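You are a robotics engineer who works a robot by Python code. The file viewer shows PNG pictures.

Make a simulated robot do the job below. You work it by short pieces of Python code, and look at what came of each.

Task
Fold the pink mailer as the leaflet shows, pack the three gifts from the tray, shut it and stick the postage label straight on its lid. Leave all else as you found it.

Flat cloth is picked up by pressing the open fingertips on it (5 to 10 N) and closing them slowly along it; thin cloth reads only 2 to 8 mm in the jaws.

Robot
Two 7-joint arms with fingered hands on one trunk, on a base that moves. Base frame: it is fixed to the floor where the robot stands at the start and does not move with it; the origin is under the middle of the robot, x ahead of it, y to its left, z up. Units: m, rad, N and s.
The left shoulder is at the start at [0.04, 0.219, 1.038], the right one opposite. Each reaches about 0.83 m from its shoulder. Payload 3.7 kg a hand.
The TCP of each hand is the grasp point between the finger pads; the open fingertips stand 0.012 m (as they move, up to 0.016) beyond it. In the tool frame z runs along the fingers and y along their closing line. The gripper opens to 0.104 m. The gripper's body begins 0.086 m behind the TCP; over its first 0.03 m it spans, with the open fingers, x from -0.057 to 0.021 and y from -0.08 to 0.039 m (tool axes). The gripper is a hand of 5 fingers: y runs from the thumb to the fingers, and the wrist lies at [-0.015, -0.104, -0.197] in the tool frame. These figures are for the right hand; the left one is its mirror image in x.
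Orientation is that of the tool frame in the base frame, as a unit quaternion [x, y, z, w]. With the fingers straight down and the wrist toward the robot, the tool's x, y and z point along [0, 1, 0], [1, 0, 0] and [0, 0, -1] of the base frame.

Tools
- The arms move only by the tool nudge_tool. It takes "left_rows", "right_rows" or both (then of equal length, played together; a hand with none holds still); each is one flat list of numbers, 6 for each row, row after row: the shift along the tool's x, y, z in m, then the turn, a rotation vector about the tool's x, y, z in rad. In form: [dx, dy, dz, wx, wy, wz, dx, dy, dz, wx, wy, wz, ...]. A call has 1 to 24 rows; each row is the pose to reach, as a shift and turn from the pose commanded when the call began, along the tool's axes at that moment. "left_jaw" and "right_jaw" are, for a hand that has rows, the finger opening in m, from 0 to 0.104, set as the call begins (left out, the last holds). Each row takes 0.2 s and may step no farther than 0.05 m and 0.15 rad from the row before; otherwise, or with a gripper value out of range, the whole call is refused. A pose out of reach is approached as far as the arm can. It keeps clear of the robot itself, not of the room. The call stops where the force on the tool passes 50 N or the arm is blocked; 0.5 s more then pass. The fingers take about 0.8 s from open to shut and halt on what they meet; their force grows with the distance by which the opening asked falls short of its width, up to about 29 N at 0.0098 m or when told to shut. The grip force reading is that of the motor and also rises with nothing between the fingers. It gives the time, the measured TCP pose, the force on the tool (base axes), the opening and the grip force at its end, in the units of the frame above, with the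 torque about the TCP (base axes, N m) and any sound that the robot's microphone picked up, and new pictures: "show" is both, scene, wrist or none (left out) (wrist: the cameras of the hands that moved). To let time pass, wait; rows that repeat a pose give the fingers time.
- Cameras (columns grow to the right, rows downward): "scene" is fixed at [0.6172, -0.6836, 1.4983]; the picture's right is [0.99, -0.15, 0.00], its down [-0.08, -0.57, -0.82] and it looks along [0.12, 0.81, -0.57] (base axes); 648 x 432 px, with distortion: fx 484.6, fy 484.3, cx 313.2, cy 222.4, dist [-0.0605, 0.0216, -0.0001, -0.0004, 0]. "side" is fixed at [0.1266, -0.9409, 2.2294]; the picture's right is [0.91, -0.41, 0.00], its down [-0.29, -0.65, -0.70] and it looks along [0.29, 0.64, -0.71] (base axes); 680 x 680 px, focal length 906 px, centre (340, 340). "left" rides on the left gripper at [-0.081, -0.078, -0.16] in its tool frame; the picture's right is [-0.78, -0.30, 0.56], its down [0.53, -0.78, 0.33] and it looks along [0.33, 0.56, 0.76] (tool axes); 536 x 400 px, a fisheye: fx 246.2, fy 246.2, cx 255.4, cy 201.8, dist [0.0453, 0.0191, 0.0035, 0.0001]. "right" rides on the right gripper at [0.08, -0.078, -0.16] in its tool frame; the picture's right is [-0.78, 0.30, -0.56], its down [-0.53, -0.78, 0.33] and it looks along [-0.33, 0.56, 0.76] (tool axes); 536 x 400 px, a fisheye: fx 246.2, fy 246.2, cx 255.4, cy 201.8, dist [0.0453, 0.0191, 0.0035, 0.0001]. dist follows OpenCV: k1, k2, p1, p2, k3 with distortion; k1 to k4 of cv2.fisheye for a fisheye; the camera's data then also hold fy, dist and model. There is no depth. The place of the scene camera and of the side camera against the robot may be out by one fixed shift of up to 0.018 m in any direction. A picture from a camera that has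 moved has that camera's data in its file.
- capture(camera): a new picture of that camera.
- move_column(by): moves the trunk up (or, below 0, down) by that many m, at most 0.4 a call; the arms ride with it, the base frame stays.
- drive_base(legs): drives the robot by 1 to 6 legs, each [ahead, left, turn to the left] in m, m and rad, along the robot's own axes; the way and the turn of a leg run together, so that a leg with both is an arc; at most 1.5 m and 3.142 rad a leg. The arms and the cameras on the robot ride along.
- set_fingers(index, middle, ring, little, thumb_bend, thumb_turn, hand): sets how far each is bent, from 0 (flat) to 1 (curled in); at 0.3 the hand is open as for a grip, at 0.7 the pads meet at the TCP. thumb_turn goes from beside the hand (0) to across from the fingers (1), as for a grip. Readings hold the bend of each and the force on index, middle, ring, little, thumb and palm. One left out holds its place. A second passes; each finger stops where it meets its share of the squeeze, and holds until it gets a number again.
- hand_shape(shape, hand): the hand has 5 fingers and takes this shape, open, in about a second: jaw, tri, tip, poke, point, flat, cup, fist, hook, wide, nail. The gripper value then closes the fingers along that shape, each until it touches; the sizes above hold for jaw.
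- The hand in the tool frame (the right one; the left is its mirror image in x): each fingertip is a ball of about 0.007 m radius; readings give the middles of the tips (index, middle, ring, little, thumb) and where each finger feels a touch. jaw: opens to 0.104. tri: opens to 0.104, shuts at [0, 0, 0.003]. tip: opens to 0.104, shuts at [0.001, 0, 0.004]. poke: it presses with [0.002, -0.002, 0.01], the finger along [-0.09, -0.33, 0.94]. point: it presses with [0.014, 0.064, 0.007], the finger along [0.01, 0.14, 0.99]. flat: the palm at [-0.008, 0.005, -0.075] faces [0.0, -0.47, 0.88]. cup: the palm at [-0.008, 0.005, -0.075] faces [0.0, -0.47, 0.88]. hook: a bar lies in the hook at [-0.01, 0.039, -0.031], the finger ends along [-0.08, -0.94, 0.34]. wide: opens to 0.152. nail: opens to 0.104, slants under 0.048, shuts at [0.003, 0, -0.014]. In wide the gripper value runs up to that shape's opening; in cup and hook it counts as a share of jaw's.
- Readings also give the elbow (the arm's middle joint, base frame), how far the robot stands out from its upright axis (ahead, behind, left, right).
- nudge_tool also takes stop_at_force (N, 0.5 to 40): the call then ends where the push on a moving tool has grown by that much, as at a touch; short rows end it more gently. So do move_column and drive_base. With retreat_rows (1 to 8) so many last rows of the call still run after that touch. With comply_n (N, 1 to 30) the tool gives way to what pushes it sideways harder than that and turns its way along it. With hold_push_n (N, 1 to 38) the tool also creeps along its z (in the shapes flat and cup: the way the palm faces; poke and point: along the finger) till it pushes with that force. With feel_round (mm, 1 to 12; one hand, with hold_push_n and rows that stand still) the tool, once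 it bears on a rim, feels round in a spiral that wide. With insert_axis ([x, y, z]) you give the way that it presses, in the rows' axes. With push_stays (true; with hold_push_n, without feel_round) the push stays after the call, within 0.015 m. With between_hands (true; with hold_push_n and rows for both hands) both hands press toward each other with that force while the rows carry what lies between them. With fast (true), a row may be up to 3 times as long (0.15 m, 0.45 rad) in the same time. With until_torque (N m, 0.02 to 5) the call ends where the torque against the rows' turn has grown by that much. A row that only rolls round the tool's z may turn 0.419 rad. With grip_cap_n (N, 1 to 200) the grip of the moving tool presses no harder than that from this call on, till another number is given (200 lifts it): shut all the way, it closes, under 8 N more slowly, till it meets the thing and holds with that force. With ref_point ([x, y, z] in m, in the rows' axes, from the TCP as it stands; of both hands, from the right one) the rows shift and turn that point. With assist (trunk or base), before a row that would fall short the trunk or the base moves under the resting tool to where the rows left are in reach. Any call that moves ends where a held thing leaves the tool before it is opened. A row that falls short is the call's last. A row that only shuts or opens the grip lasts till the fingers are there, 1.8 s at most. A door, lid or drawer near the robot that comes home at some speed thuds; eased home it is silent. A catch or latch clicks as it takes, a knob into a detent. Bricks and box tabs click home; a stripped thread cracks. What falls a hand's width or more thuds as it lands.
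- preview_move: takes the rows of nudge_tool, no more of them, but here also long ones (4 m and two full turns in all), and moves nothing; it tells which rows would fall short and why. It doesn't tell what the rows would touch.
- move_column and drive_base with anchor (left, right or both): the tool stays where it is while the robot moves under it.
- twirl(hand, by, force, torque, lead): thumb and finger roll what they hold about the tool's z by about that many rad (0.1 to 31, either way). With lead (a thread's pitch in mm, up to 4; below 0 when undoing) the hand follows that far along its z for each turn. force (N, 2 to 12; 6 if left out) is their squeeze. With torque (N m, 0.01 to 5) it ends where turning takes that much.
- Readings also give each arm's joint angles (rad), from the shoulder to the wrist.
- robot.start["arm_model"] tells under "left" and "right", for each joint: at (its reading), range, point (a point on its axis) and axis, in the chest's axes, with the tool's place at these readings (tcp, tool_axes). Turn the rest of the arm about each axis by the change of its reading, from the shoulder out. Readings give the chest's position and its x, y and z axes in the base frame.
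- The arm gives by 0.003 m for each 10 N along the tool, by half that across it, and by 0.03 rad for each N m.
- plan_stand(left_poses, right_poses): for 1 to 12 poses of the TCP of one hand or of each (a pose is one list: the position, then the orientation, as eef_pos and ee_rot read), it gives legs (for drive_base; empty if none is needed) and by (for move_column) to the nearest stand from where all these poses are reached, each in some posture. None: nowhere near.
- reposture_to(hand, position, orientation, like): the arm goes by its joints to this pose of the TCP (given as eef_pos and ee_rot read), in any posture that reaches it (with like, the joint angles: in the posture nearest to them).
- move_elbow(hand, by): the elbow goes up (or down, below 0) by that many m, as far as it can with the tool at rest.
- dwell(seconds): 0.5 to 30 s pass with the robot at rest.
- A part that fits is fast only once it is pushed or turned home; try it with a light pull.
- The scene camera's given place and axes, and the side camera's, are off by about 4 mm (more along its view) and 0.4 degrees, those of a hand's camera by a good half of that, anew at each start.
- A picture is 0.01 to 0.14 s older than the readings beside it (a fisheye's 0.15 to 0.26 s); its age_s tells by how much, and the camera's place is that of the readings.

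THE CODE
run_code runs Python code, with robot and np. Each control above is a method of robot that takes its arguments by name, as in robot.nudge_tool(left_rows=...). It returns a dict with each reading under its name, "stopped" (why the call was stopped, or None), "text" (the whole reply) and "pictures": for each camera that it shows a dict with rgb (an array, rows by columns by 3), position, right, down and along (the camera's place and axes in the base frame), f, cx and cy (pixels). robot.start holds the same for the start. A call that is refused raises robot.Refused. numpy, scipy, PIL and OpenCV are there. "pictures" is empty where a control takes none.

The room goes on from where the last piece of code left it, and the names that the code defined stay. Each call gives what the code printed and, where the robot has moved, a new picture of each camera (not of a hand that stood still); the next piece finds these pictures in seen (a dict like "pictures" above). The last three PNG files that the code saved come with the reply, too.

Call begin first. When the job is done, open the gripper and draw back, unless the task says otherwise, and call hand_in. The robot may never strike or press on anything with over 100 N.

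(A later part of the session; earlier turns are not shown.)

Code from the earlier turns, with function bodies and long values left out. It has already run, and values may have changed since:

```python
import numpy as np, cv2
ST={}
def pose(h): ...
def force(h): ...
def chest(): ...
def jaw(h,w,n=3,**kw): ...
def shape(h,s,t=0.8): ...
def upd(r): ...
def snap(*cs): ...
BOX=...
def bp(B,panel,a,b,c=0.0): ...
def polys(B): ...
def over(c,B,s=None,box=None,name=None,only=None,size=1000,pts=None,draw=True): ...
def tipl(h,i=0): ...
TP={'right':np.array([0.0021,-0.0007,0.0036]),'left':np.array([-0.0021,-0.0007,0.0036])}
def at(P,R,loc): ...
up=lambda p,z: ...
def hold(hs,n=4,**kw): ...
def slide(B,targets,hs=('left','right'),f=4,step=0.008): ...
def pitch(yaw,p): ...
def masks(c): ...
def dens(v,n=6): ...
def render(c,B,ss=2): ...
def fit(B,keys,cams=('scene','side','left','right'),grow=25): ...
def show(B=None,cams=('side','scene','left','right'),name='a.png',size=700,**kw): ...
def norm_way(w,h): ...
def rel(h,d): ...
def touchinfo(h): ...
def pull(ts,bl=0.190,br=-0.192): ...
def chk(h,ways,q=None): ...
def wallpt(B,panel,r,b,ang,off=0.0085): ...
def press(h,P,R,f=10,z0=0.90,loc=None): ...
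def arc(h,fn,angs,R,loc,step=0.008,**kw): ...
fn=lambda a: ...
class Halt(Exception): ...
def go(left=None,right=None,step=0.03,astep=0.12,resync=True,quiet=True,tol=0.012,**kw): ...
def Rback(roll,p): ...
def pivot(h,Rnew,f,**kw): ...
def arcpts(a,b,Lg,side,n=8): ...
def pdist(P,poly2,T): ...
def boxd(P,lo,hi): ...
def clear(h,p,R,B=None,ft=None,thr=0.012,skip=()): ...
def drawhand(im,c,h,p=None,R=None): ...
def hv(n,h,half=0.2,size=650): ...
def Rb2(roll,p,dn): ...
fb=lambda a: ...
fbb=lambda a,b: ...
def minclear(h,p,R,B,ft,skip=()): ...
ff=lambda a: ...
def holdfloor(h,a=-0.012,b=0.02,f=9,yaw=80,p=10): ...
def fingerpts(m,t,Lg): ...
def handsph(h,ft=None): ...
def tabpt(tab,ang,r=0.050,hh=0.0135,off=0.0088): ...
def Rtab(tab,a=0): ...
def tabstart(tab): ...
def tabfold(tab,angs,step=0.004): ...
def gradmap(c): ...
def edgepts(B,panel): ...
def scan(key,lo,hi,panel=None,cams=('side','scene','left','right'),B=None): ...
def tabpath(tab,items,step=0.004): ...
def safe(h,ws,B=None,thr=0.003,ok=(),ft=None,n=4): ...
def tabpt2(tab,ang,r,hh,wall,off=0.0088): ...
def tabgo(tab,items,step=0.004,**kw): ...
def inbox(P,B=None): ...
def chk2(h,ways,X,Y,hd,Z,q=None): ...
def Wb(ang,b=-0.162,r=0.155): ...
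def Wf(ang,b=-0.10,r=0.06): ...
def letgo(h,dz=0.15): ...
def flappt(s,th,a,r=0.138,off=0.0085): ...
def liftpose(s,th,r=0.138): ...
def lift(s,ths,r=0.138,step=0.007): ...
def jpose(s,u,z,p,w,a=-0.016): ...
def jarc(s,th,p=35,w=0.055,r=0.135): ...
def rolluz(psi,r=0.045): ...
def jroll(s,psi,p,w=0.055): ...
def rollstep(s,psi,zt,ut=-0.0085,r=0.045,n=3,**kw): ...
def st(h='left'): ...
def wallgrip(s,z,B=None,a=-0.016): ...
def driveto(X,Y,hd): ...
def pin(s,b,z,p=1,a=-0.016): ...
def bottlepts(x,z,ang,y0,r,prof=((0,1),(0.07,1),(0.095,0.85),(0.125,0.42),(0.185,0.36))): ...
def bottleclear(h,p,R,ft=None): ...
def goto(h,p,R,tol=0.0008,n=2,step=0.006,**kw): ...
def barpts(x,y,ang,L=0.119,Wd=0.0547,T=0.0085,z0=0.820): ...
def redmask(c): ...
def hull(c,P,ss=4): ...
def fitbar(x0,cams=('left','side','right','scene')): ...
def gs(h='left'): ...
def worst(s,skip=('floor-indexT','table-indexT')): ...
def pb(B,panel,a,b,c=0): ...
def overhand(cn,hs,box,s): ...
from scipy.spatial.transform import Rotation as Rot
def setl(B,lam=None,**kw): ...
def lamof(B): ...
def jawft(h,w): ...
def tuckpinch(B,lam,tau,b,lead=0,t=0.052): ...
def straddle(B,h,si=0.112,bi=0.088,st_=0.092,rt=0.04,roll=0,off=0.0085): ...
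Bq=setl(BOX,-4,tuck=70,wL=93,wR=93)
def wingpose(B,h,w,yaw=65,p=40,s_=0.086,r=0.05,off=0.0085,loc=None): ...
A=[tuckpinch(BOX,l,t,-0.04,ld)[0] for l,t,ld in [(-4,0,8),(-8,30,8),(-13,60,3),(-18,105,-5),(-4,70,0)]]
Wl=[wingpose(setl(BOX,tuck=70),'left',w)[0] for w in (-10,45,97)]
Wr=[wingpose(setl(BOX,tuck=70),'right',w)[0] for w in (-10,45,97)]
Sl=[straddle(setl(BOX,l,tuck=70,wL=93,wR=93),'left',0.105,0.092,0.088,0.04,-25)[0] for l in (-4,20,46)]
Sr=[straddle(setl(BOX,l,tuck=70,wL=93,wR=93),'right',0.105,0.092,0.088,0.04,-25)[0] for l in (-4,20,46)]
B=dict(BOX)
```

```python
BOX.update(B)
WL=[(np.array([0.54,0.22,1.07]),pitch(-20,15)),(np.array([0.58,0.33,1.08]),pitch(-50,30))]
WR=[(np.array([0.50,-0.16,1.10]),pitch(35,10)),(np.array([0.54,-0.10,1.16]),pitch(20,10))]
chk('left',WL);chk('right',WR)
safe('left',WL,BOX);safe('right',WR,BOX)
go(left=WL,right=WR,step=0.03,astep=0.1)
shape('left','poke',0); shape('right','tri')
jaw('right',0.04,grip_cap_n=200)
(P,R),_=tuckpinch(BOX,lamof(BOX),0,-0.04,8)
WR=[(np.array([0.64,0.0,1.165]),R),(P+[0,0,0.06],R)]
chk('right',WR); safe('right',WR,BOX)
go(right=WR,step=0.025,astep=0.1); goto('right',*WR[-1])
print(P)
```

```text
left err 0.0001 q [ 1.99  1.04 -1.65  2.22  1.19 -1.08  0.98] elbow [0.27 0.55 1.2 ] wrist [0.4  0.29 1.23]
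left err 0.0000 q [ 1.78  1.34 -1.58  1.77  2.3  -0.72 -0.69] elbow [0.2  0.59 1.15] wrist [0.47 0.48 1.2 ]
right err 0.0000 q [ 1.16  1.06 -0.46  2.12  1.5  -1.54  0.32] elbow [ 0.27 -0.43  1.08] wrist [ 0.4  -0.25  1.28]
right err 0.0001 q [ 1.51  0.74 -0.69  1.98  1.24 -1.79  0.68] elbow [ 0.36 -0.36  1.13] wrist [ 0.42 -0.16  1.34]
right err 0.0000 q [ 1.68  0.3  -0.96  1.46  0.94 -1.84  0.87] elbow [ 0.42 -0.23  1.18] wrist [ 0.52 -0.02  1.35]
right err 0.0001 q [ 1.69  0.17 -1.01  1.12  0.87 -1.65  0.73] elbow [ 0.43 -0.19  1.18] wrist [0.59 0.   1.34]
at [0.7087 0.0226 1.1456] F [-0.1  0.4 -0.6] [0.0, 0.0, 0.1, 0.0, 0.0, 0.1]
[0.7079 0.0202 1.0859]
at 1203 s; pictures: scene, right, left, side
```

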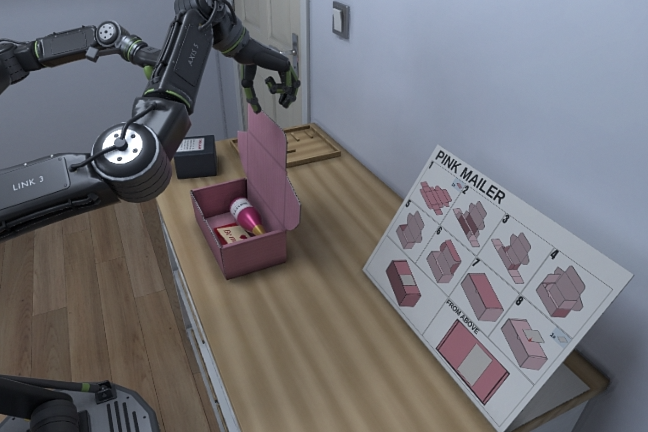

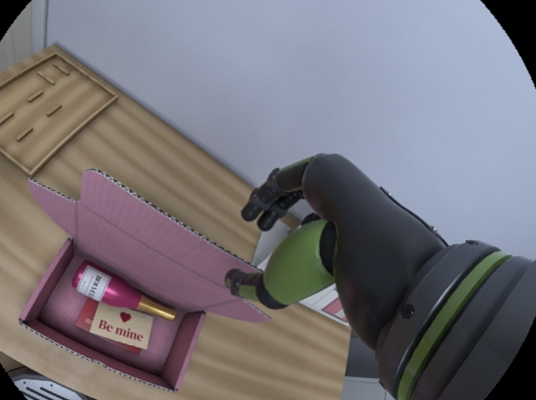

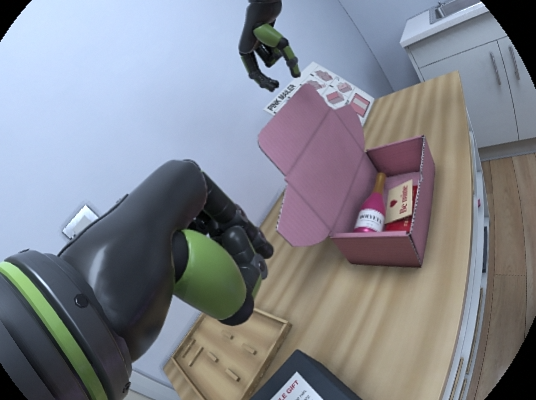

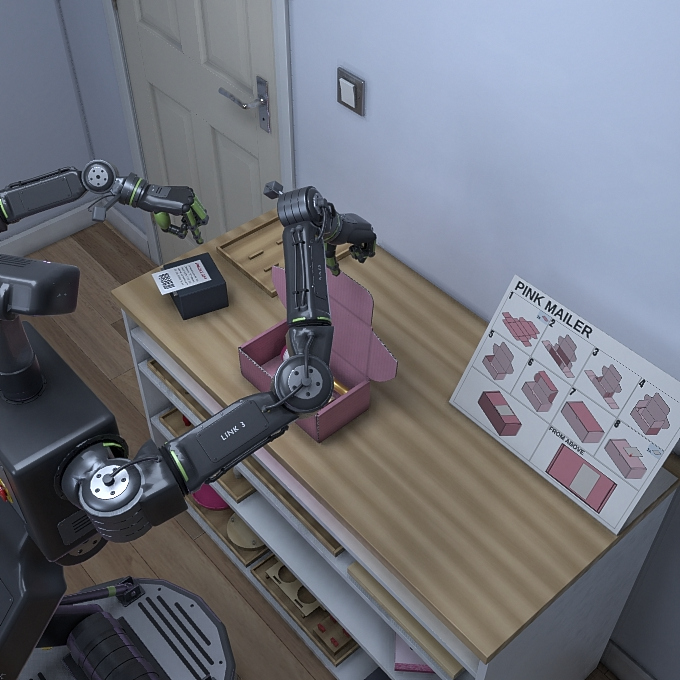

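```python
h='right'
print(np.round([tipl(h,i) for i in range(5)],3))
go(right=[(P,R)],step=0.005,stop_at_force=2.5); st(h)
goto(h,P,R)
jaw(h,0.0,n=5,grip_cap_n=15); st(h)
r=robot.dwell(seconds=0.6);upd(r);print(r['right_mean force'],r['right_torque'],r.get('right_touch'))
```

```text
[[ 0.008  0.025  0.004]
 [-0.009  0.027  0.004]
 [-0.025 -0.007 -0.055]
 [-0.036 -0.008 -0.062]
 [-0.    -0.028  0.004]]
open 0.0388 g 0.1 F [ 0.5 -0.   0.5] [0.0, 0.0, 0.1, 0.0, 0.0, 0.0] mid [ 0.112  -0.0515  0.2638] thumb [ 0.0568 -0.0423  0.26  ] []
at [0.7087 0.0206 1.0857] F [-0.5  0.3  0.3] [0.0, 0.0, 0.0, 0.0, 0.1, 0.1]
open 0.0 g 14.4 F [ 0.1 -0.7 -0.5] [6.5, 6.1, 0.1, 0.0, 12.6, 0.0] mid [ 0.0911 -0.0478  0.2607] thumb [ 0.0772 -0.0377  0.2606] []
[-0.22, 0.07, -0.05] [0.0, 0.01, -0.01] [[0.0079, 0.001, 0.0033], [-0.0091, 0.0026, 0.0033], None, None, [-0.0003, -0.0013, 0.0038]]
at 1211 s; pictures: scene, right, side
```

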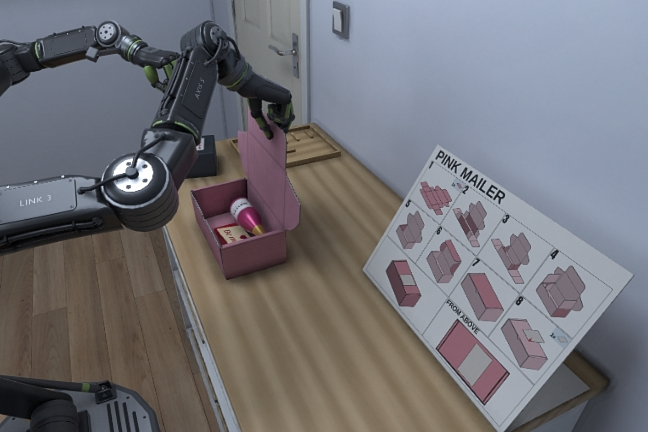

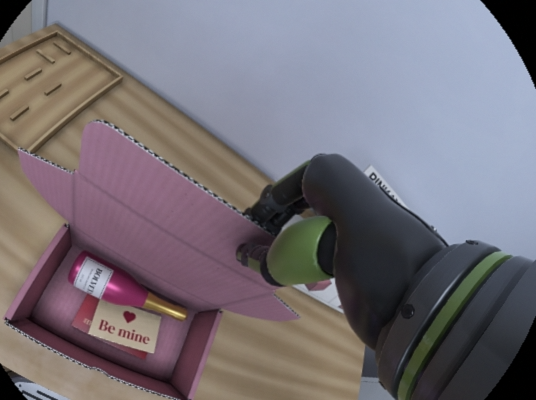

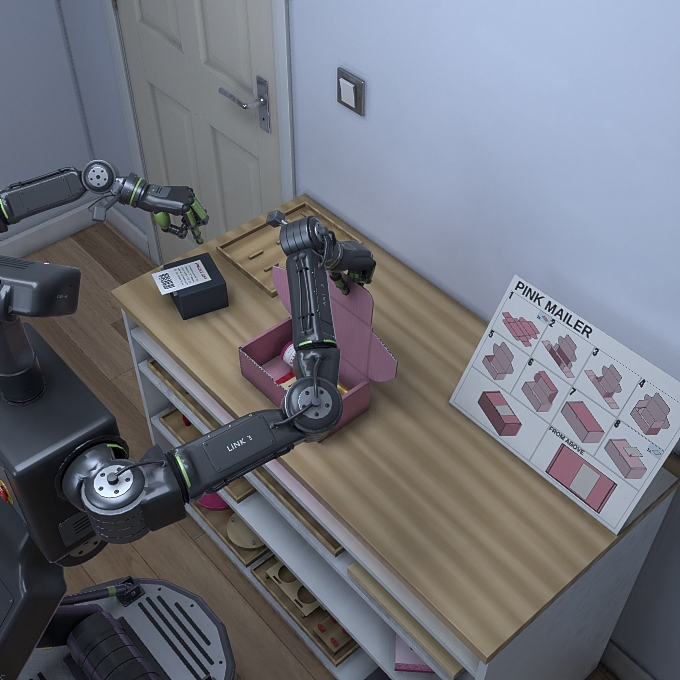

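```python
h='right'
def tpin(lam,tau,lead,b=-0.04,t=0.0485,B=None):
    B=B or BOX
    Bq=setl(B,lam,tuck=tau)
    return at(bp(Bq,'tuck',0.281+t,b,0),pitch(B['yaw'],lam+tau+lead),np.array([0,0,0.0035]))
WS=[tpin(*v) for v in [(-3,6,14),(-3,14,16),(-5,25,16),(-8,36,14),(-10,48,12)]]
go(right=WS,step=0.004,astep=0.04,stop_at_force=10); st(h)
r=robot.dwell(seconds=0.6);upd(r);print(r['right_mean force'],r['right_torque'])
snap('scene','side','left','right')
B=setl(BOX,-10,tuck=48)
fit(B,['x','y','yaw','lid','tuck'],cams=('scene','left','right'),grow=15); print(lamof(B))
show(B)
```

```text
open 0.0 g 15.0 F [-2.  -0.9  5.9] [11.7, 8.1, 0.0, 0.0, 18.9, 0.0] mid [ 0.0678 -0.0492  0.2614] thumb [ 0.059  -0.0407  0.252 ] []
[-1.33, -0.64, 5.67] [0.0, 0.22, -0.01]
{'x': 0.6297, 'y': 0.0579, 'yaw': 2.8989, 'lid': 1.7458, 'tuck': 26.2307} 11299 -> 5386
-0.8251654875028223
at 1217 s; pictures: scene, right, side, a.png
```

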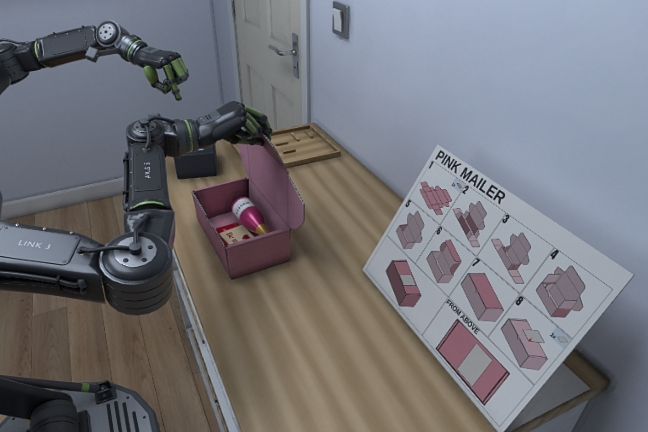

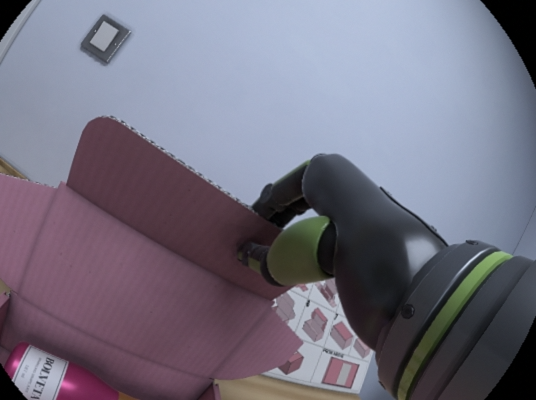

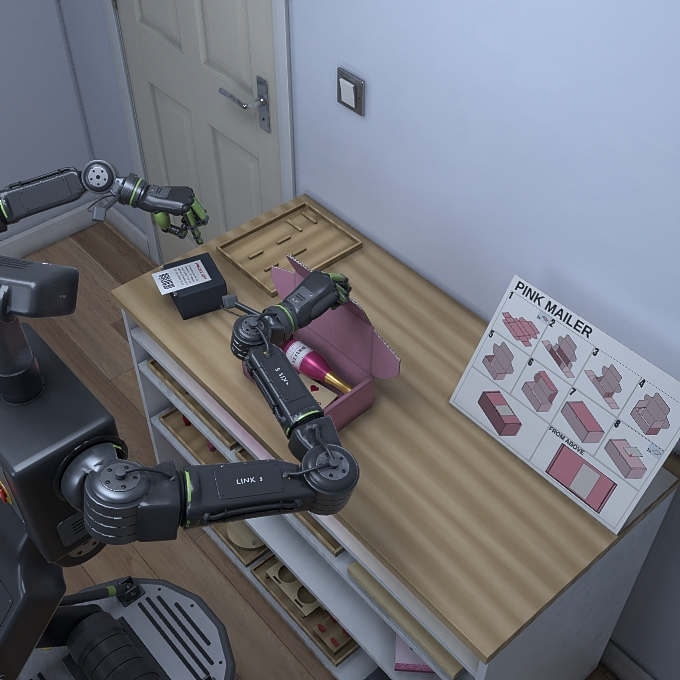

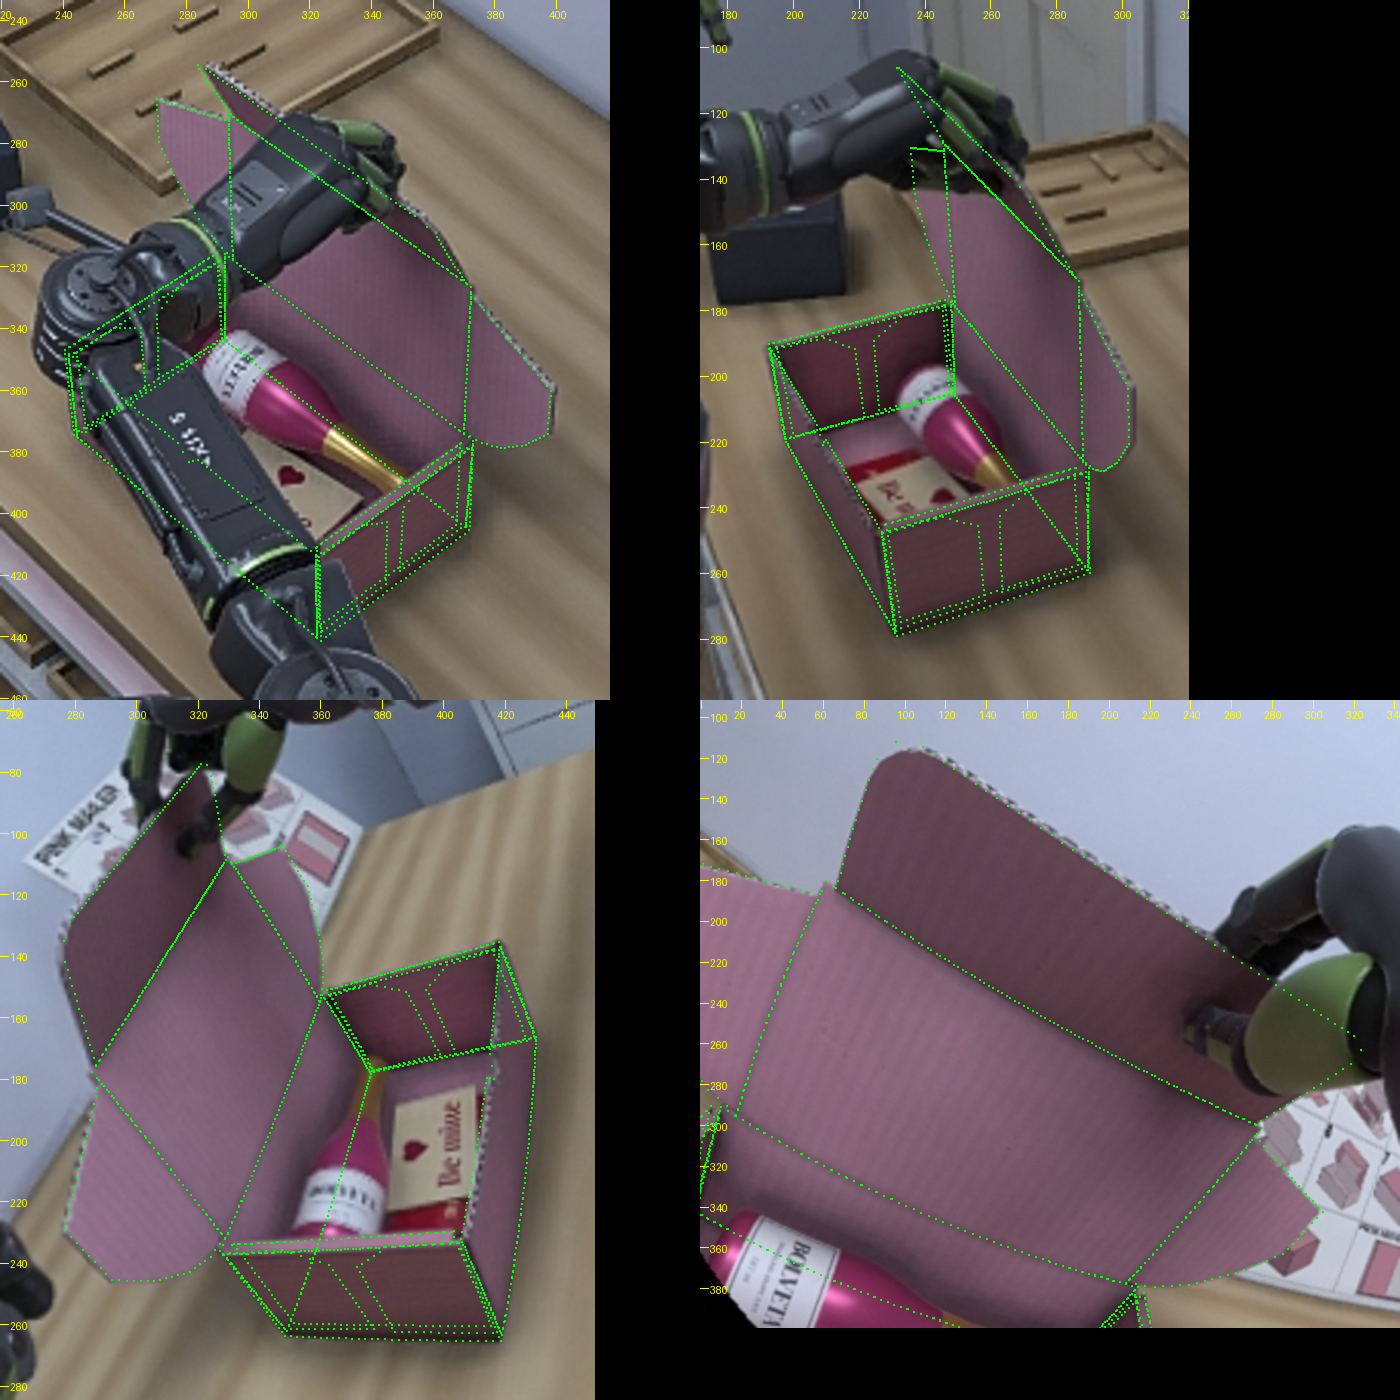

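```python
h='right'
print(pose(h)[0],WS[-1][0],np.round([tipl(h,i) for i in (0,1,4)],4),ST.get('right_touch'))
BOX.update(x=B['x'],y=B['y'],yaw=B['yaw'])
WS=[tpin(*v) for v in [(-8,50,10),(-10,62,6),(-12,75,3)]]
print([np.round(w[0],4) for w in WS])
go(right=WS,step=0.004,astep=0.04,stop_at_force=8); st(h)
r=robot.dwell(seconds=0.6);upd(r);print(r['right_mean force'],r['right_torque'])
snap('scene','side','left','right')
B=setl(BOX,-8,tuck=60)
fit(B,['x','y','yaw','lid','tuck'],cams=('scene','left','right'),grow=15); print(lamof(B))
show(B)
```

```text
[0.6829 0.02   1.0787] [0.6849 0.0196 1.0729] [[ 0.0077  0.0078  0.0039]
 [-0.0096  0.0081  0.004 ]
 [-0.0011 -0.0047  0.0034]] [[0.01, 0.0147, -0.0229], [-0.0096, 0.0041, 0.0024], None, None, [-0.0007, -0.0013, 0.005]]
[array([0.6859, 0.0207, 1.0713]), array([0.6844, 0.0207, 1.0641]), array([0.6837, 0.0206, 1.055 ])]
open 0.0 g 15.0 F [-0.8 -1.9  6.4] [8.4, 9.7, 0.0, 0.0, 13.0, 0.0] mid [ 0.0573 -0.0477  0.246 ] thumb [ 0.0496 -0.0412  0.2357] []
[-0.23, -3.02, 6.95] [0.02, -0.05, -0.01]
{'x': 0.6315, 'y': 0.0578, 'yaw': 3.2392, 'lid': -5.6358, 'tuck': 62.2037} 5740 -> 4888
-8.206829064747513
at 1220 s; pictures: scene, right, side, a.png
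```

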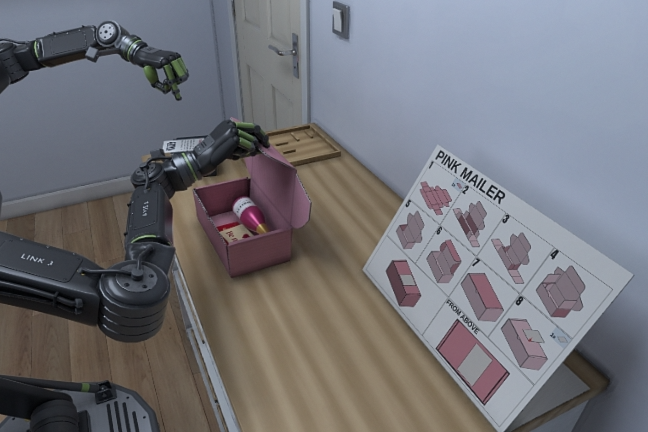

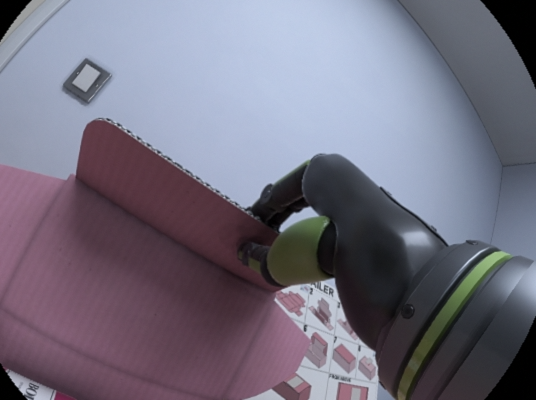

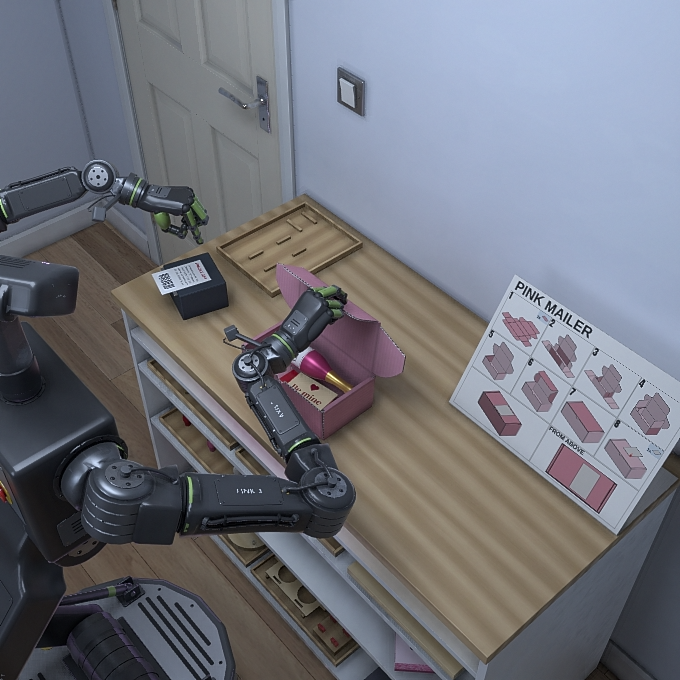

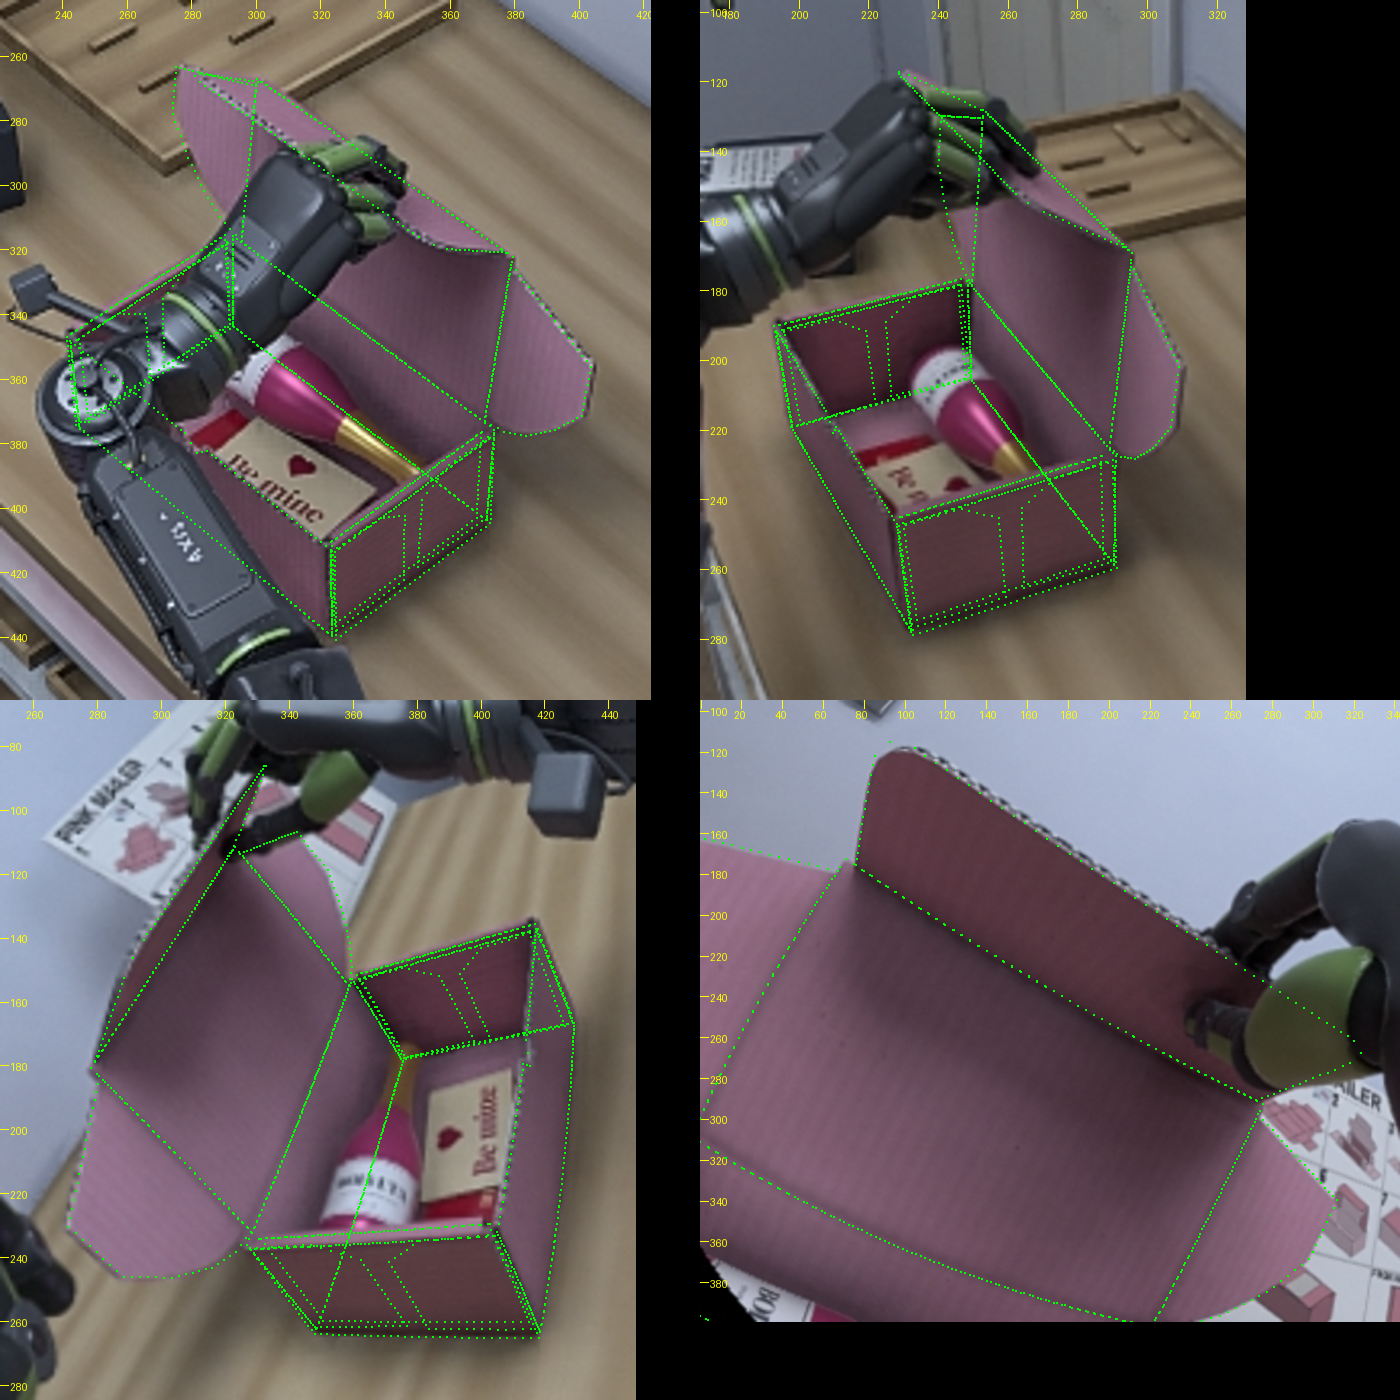

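```python
h='right'
print(pose(h)[0],WS[-1][0])
BOX.update(x=B['x'],y=B['y'],yaw=B['yaw'])
WS=[tpin(*v,b=-0.0415) for v in [(-12,85,-2),(-13,95,-6),(-14,103,-9)]]
print([np.round(w[0],4) for w in WS])
for w in WS: print(clear(h,w[0],w[1],setl(BOX,-12,tuck=95),thr=0.02))
go(right=WS,step=0.004,astep=0.04,stop_at_force=8); st(h)
r=robot.dwell(seconds=0.6);upd(r);print(r['right_mean force'],r['right_torque'],pose(h)[0])
snap('scene','side','left','right')
B=setl(BOX,-12,tuck=92)
fit(B,['x','y','yaw','lid','tuck'],cams=('scene','left','right','side'),grow=15); print(lamof(B))
show(B)
```

```text
[0.6816 0.0203 1.0612] [0.6837 0.0206 1.055 ]
[array([0.6825, 0.0191, 1.0469]), array([0.683 , 0.0191, 1.0387]), array([0.6847, 0.0192, 1.032 ])]
tuck-thumb -10, tuck-middleT 7, tuck-indexT 7, tuck-ring 12
tuck-thumbT -5, tuck-middleT -0, tuck-indexT -0, tuck-ring 6, tuck-little 16
tuck-middleT -6, tuck-indexT -6, tuck-thumbT 2, tuck-ring 3, tuck-little 13
open 0.0 g 15.2 F [-1.4 -1.2  3.9] [8.1, 8.5, 0.1, 0.1, 11.8, 0.1] mid [ 0.0526 -0.049   0.224 ] thumb [ 0.0505 -0.0401  0.2108] []
[-0.43, -1.8, 4.83] [0.03, -0.03, -0.02] [0.6817 0.0202 1.038 ]
{'x': 0.6335, 'y': 0.059, 'yaw': 2.7687, 'lid': -9.9543, 'tuck': 94.1624} 5769 -> 4643
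-12.525274454399751
at 1222 s; pictures: scene, right, side, a.png
```

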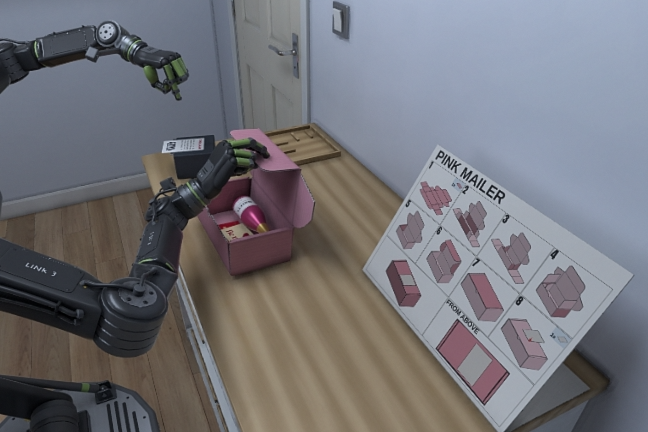

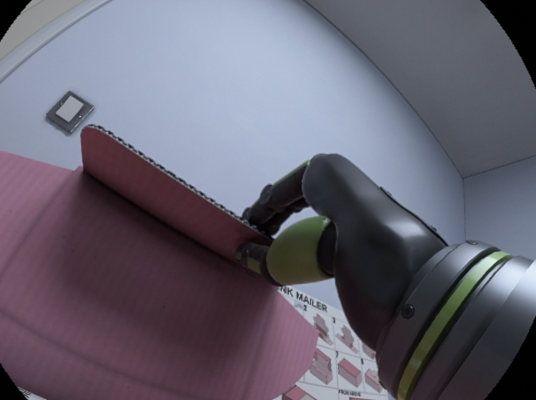

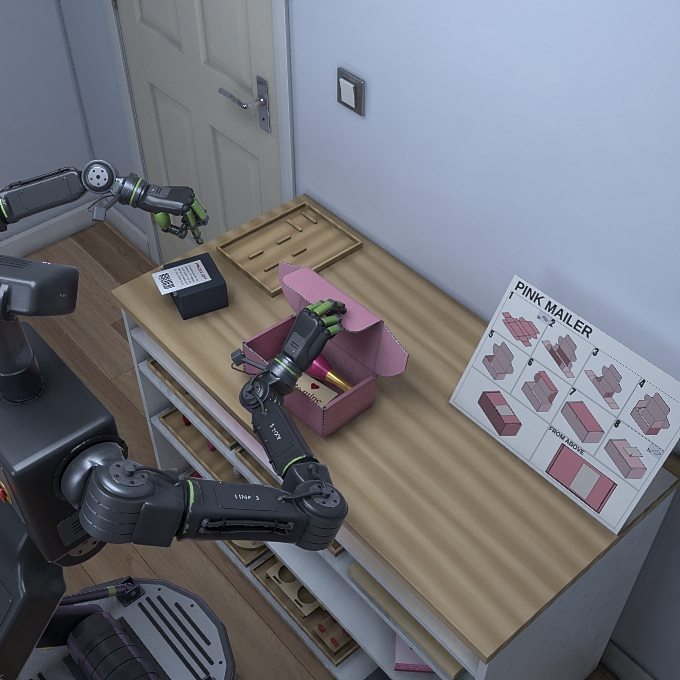

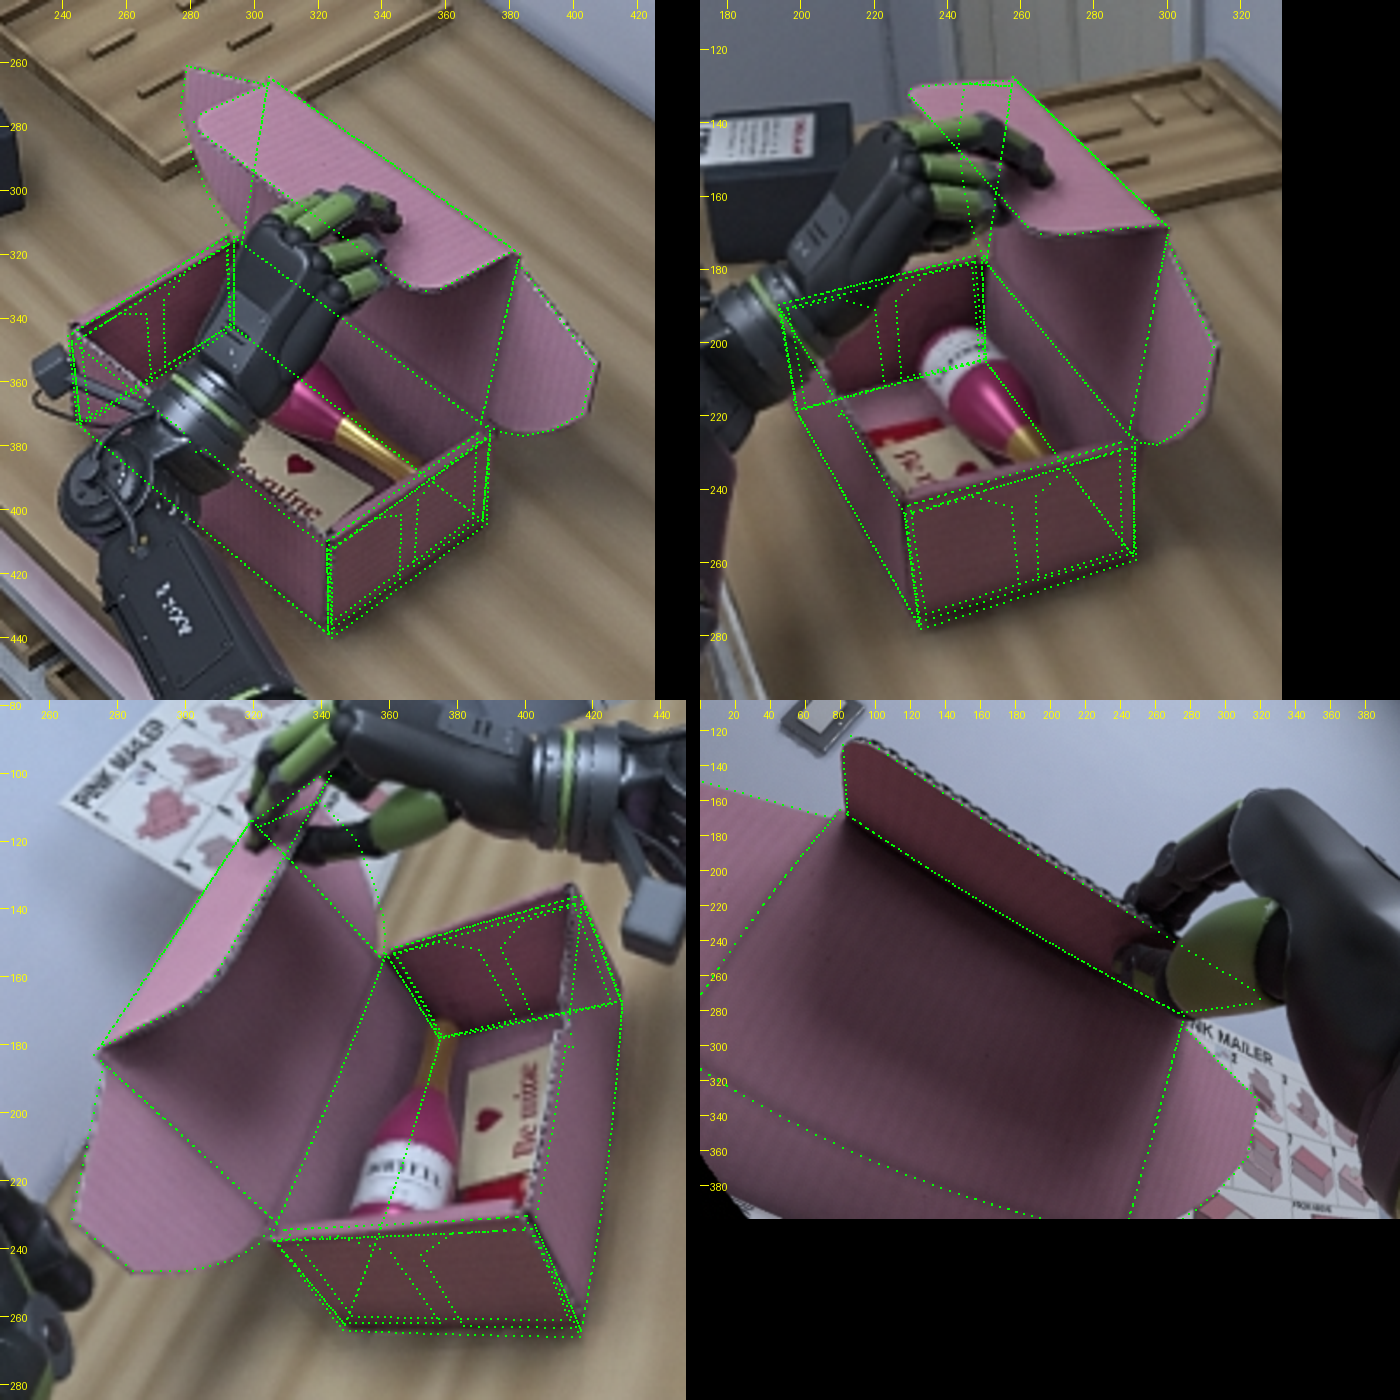

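```python
h='right'
BOX.update(x=B['x'],y=B['y'],yaw=B['yaw'])
go(right=[tpin(-12,109,-14,b=-0.0415)],step=0.003,astep=0.04,stop_at_force=6); st(h)
snap('scene','side','left','right')
B=setl(BOX,-11,tuck=100)
fit(B,['x','yaw','lid','tuck'],cams=('scene','left','right','side'),grow=10); print(lamof(B))
for v in [(-9,95,-8),(-7,85,-4),(-6,78,0),(-5,72,0),(-5,66,0)]:
    go(right=[tpin(*v,b=-0.0415)],step=0.004,astep=0.05)
    r=robot.dwell(seconds=0.5);upd(r);print(v,np.round(force(h),1),r['right_mean force'],pose(h)[0])
    if r['right_mean force'][2]<0.4: break
snap('scene','side','left','right')
B=setl(BOX,-5,tuck=70)
fit(B,['x','y','yaw','lid','tuck'],cams=('scene','left','right','side'),grow=10); print(lamof(B))
show(B)
```

```text
open 0.0 g 14.9 F [-1.2 -0.5  5.3] [8.5, 8.5, 0.0, 0.0, 11.9, 0.0] mid [ 0.0498 -0.0512  0.2181] thumb [ 0.0484 -0.0423  0.2048] []
{'x': 0.633, 'yaw': 2.6334, 'lid': -10.8771, 'tuck': 102.1769} 5312 -> 4507
-13.448089028942254
(-9, 95, -8) [ 0.1 -2.4  2.1] [0.05, -2.36, 2.73] [0.6748 0.0194 1.0409]
(-7, 85, -4) [-1.  -0.9  2.2] [0.02, -0.67, 0.78] [0.6716 0.0202 1.0479]
(-6, 78, 0) [-0.7 -0.1 -0.1] [0.07, 0.36, 0.03] [0.6716 0.0191 1.0527]
{'x': 0.6307, 'y': 0.0588, 'yaw': 3.1208, 'lid': -4.0525, 'tuck': 75.3521} 7254 -> 5904
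-6.623437762433165
at 1228 s; pictures: scene, right, side, a.png
```

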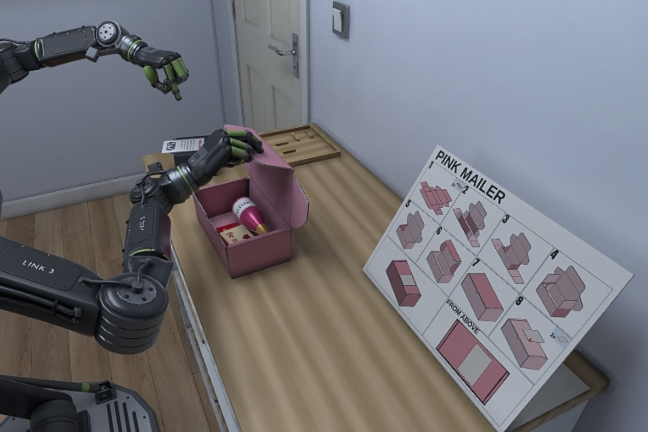

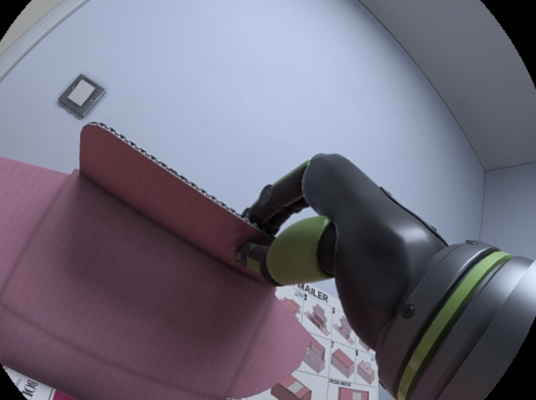

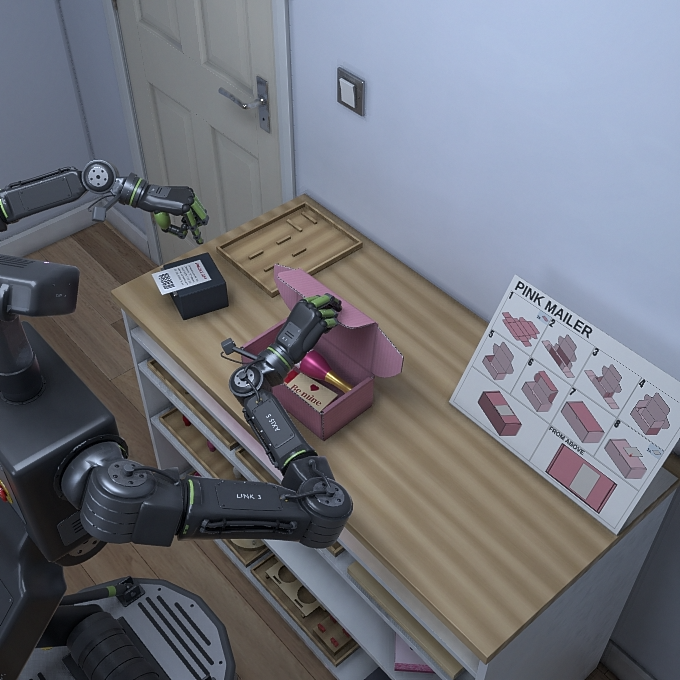

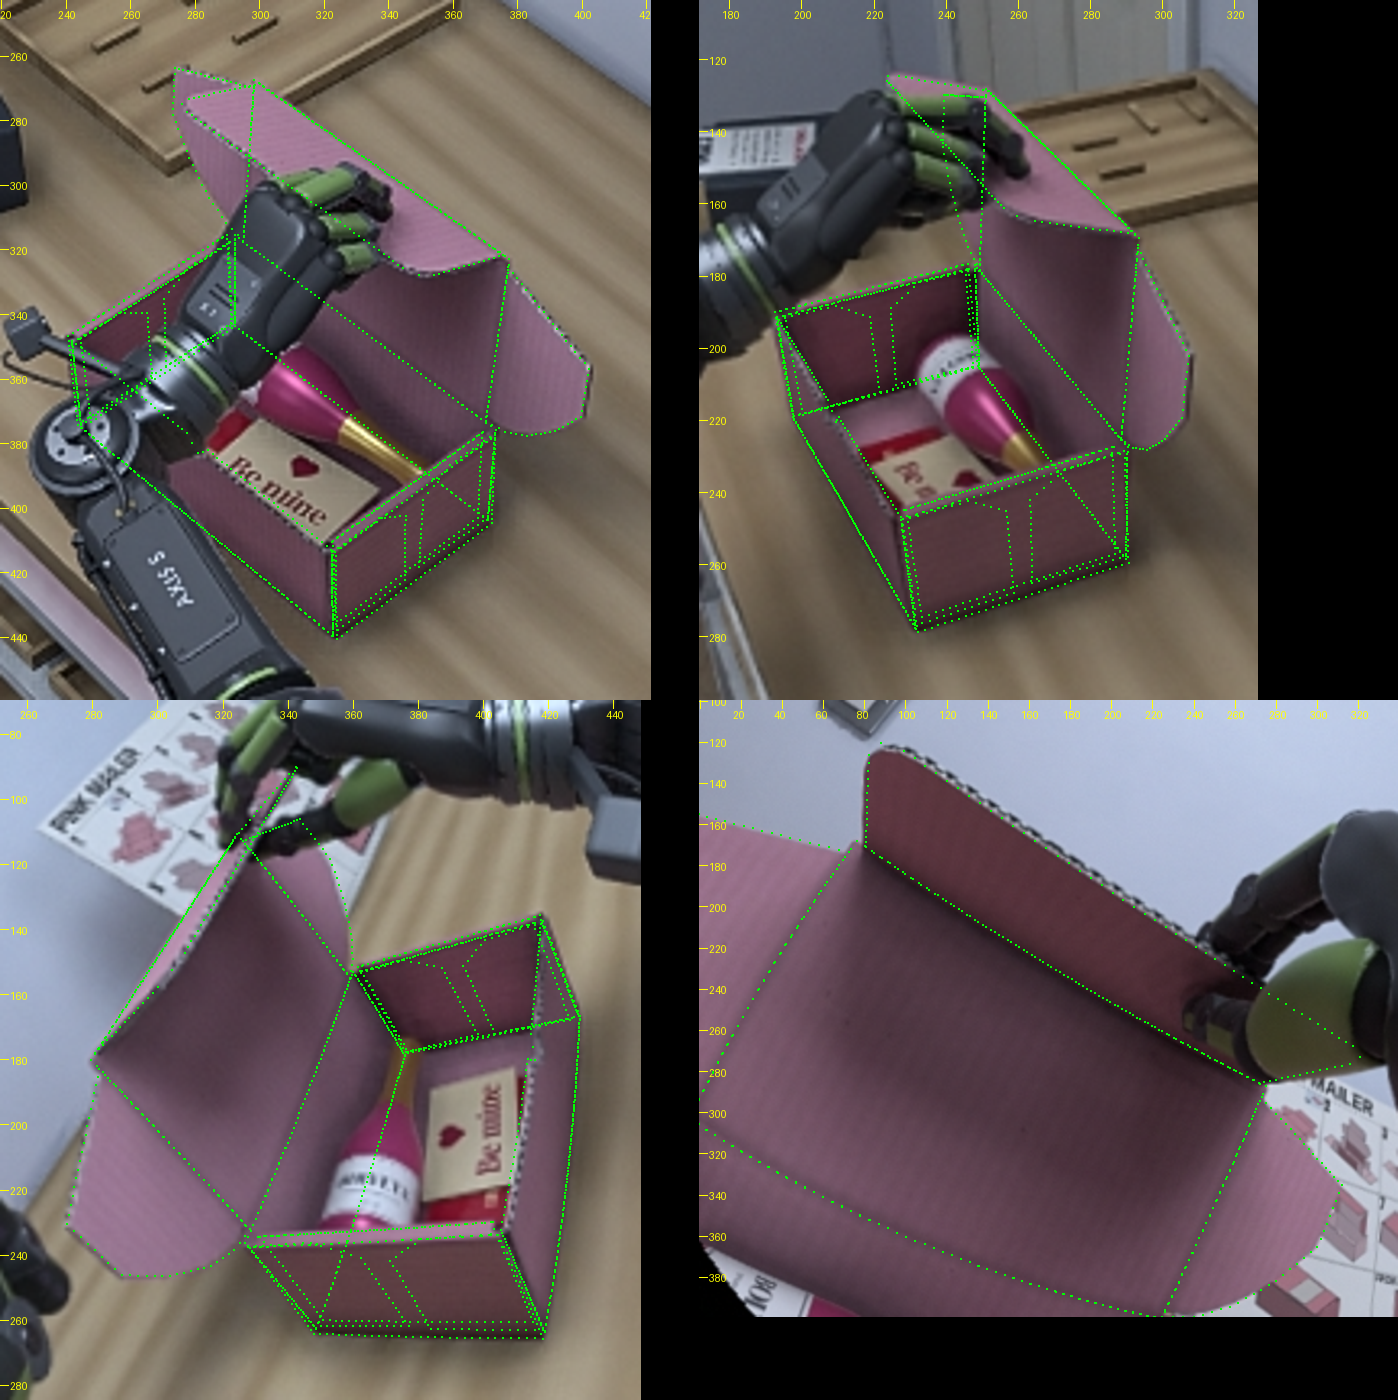

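```python
BOX.update(B)
h='left'
ft=np.array([tipl(h,i) for i in range(5)]);print(np.round(ft[0],4))
(P0,R0),_=wingpose(BOX,h,-14,loc=ft[0])
WS=[(P0+[-0.04,0.08,0.06],R0),(P0+[0,0.06,0.03],R0),(P0,R0)]
chk(h,WS); safe(h,WS,BOX)
for w in (-14,0,20,45,70,90):
    (P,R),Bq=wingpose(BOX,h,w,loc=ft[0]); print(w,np.round(P,3),clear(h,P,R,Bq,thr=0.015))
go(left=WS,step=0.02,astep=0.08); goto(h,P0,R0)
```

```text
[-0.0034  0.0008  0.0035]
left err 0.0001 q [ 1.45  0.92 -1.35  1.09  2.7  -1.01 -1.33] elbow [0.32 0.53 1.11] wrist [0.61 0.5  1.13]
left err 0.0000 q [ 1.43  0.74 -1.35  0.85  2.71 -1.06 -1.42] elbow [0.36 0.49 1.1 ] wrist [0.65 0.48 1.1 ]
left err 0.0001 q [ 1.37  0.7  -1.36  0.98  2.7  -0.89 -1.41] elbow [0.36 0.48 1.08] wrist [0.65 0.42 1.07]
-14 [0.725 0.227 0.989] wL-index -2, wL-middle 6, wL-thumbT 14
0 [0.713 0.229 0.99 ] wL-index -3, wL-middle 8, wL-thumbT 11
20 [0.696 0.228 0.992] wL-index -5, wL-thumbT 11, wL-middle 11
45 [0.676 0.219 0.994] wL-index -5, wL-middle 14
70 [0.662 0.202 0.996] wL-index -5, wL-middle 15
90 [0.657 0.185 0.997] tuck-middle 3, tuck-index 8, wL-index -4, wL-middle 14
at [0.7262 0.2239 0.9907] F [1.2 1.9 0.1] [0.0, 0.0, 0.1, 0.0, 0.8, 0.0]
at 1232 s; pictures: scene, left, side
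```

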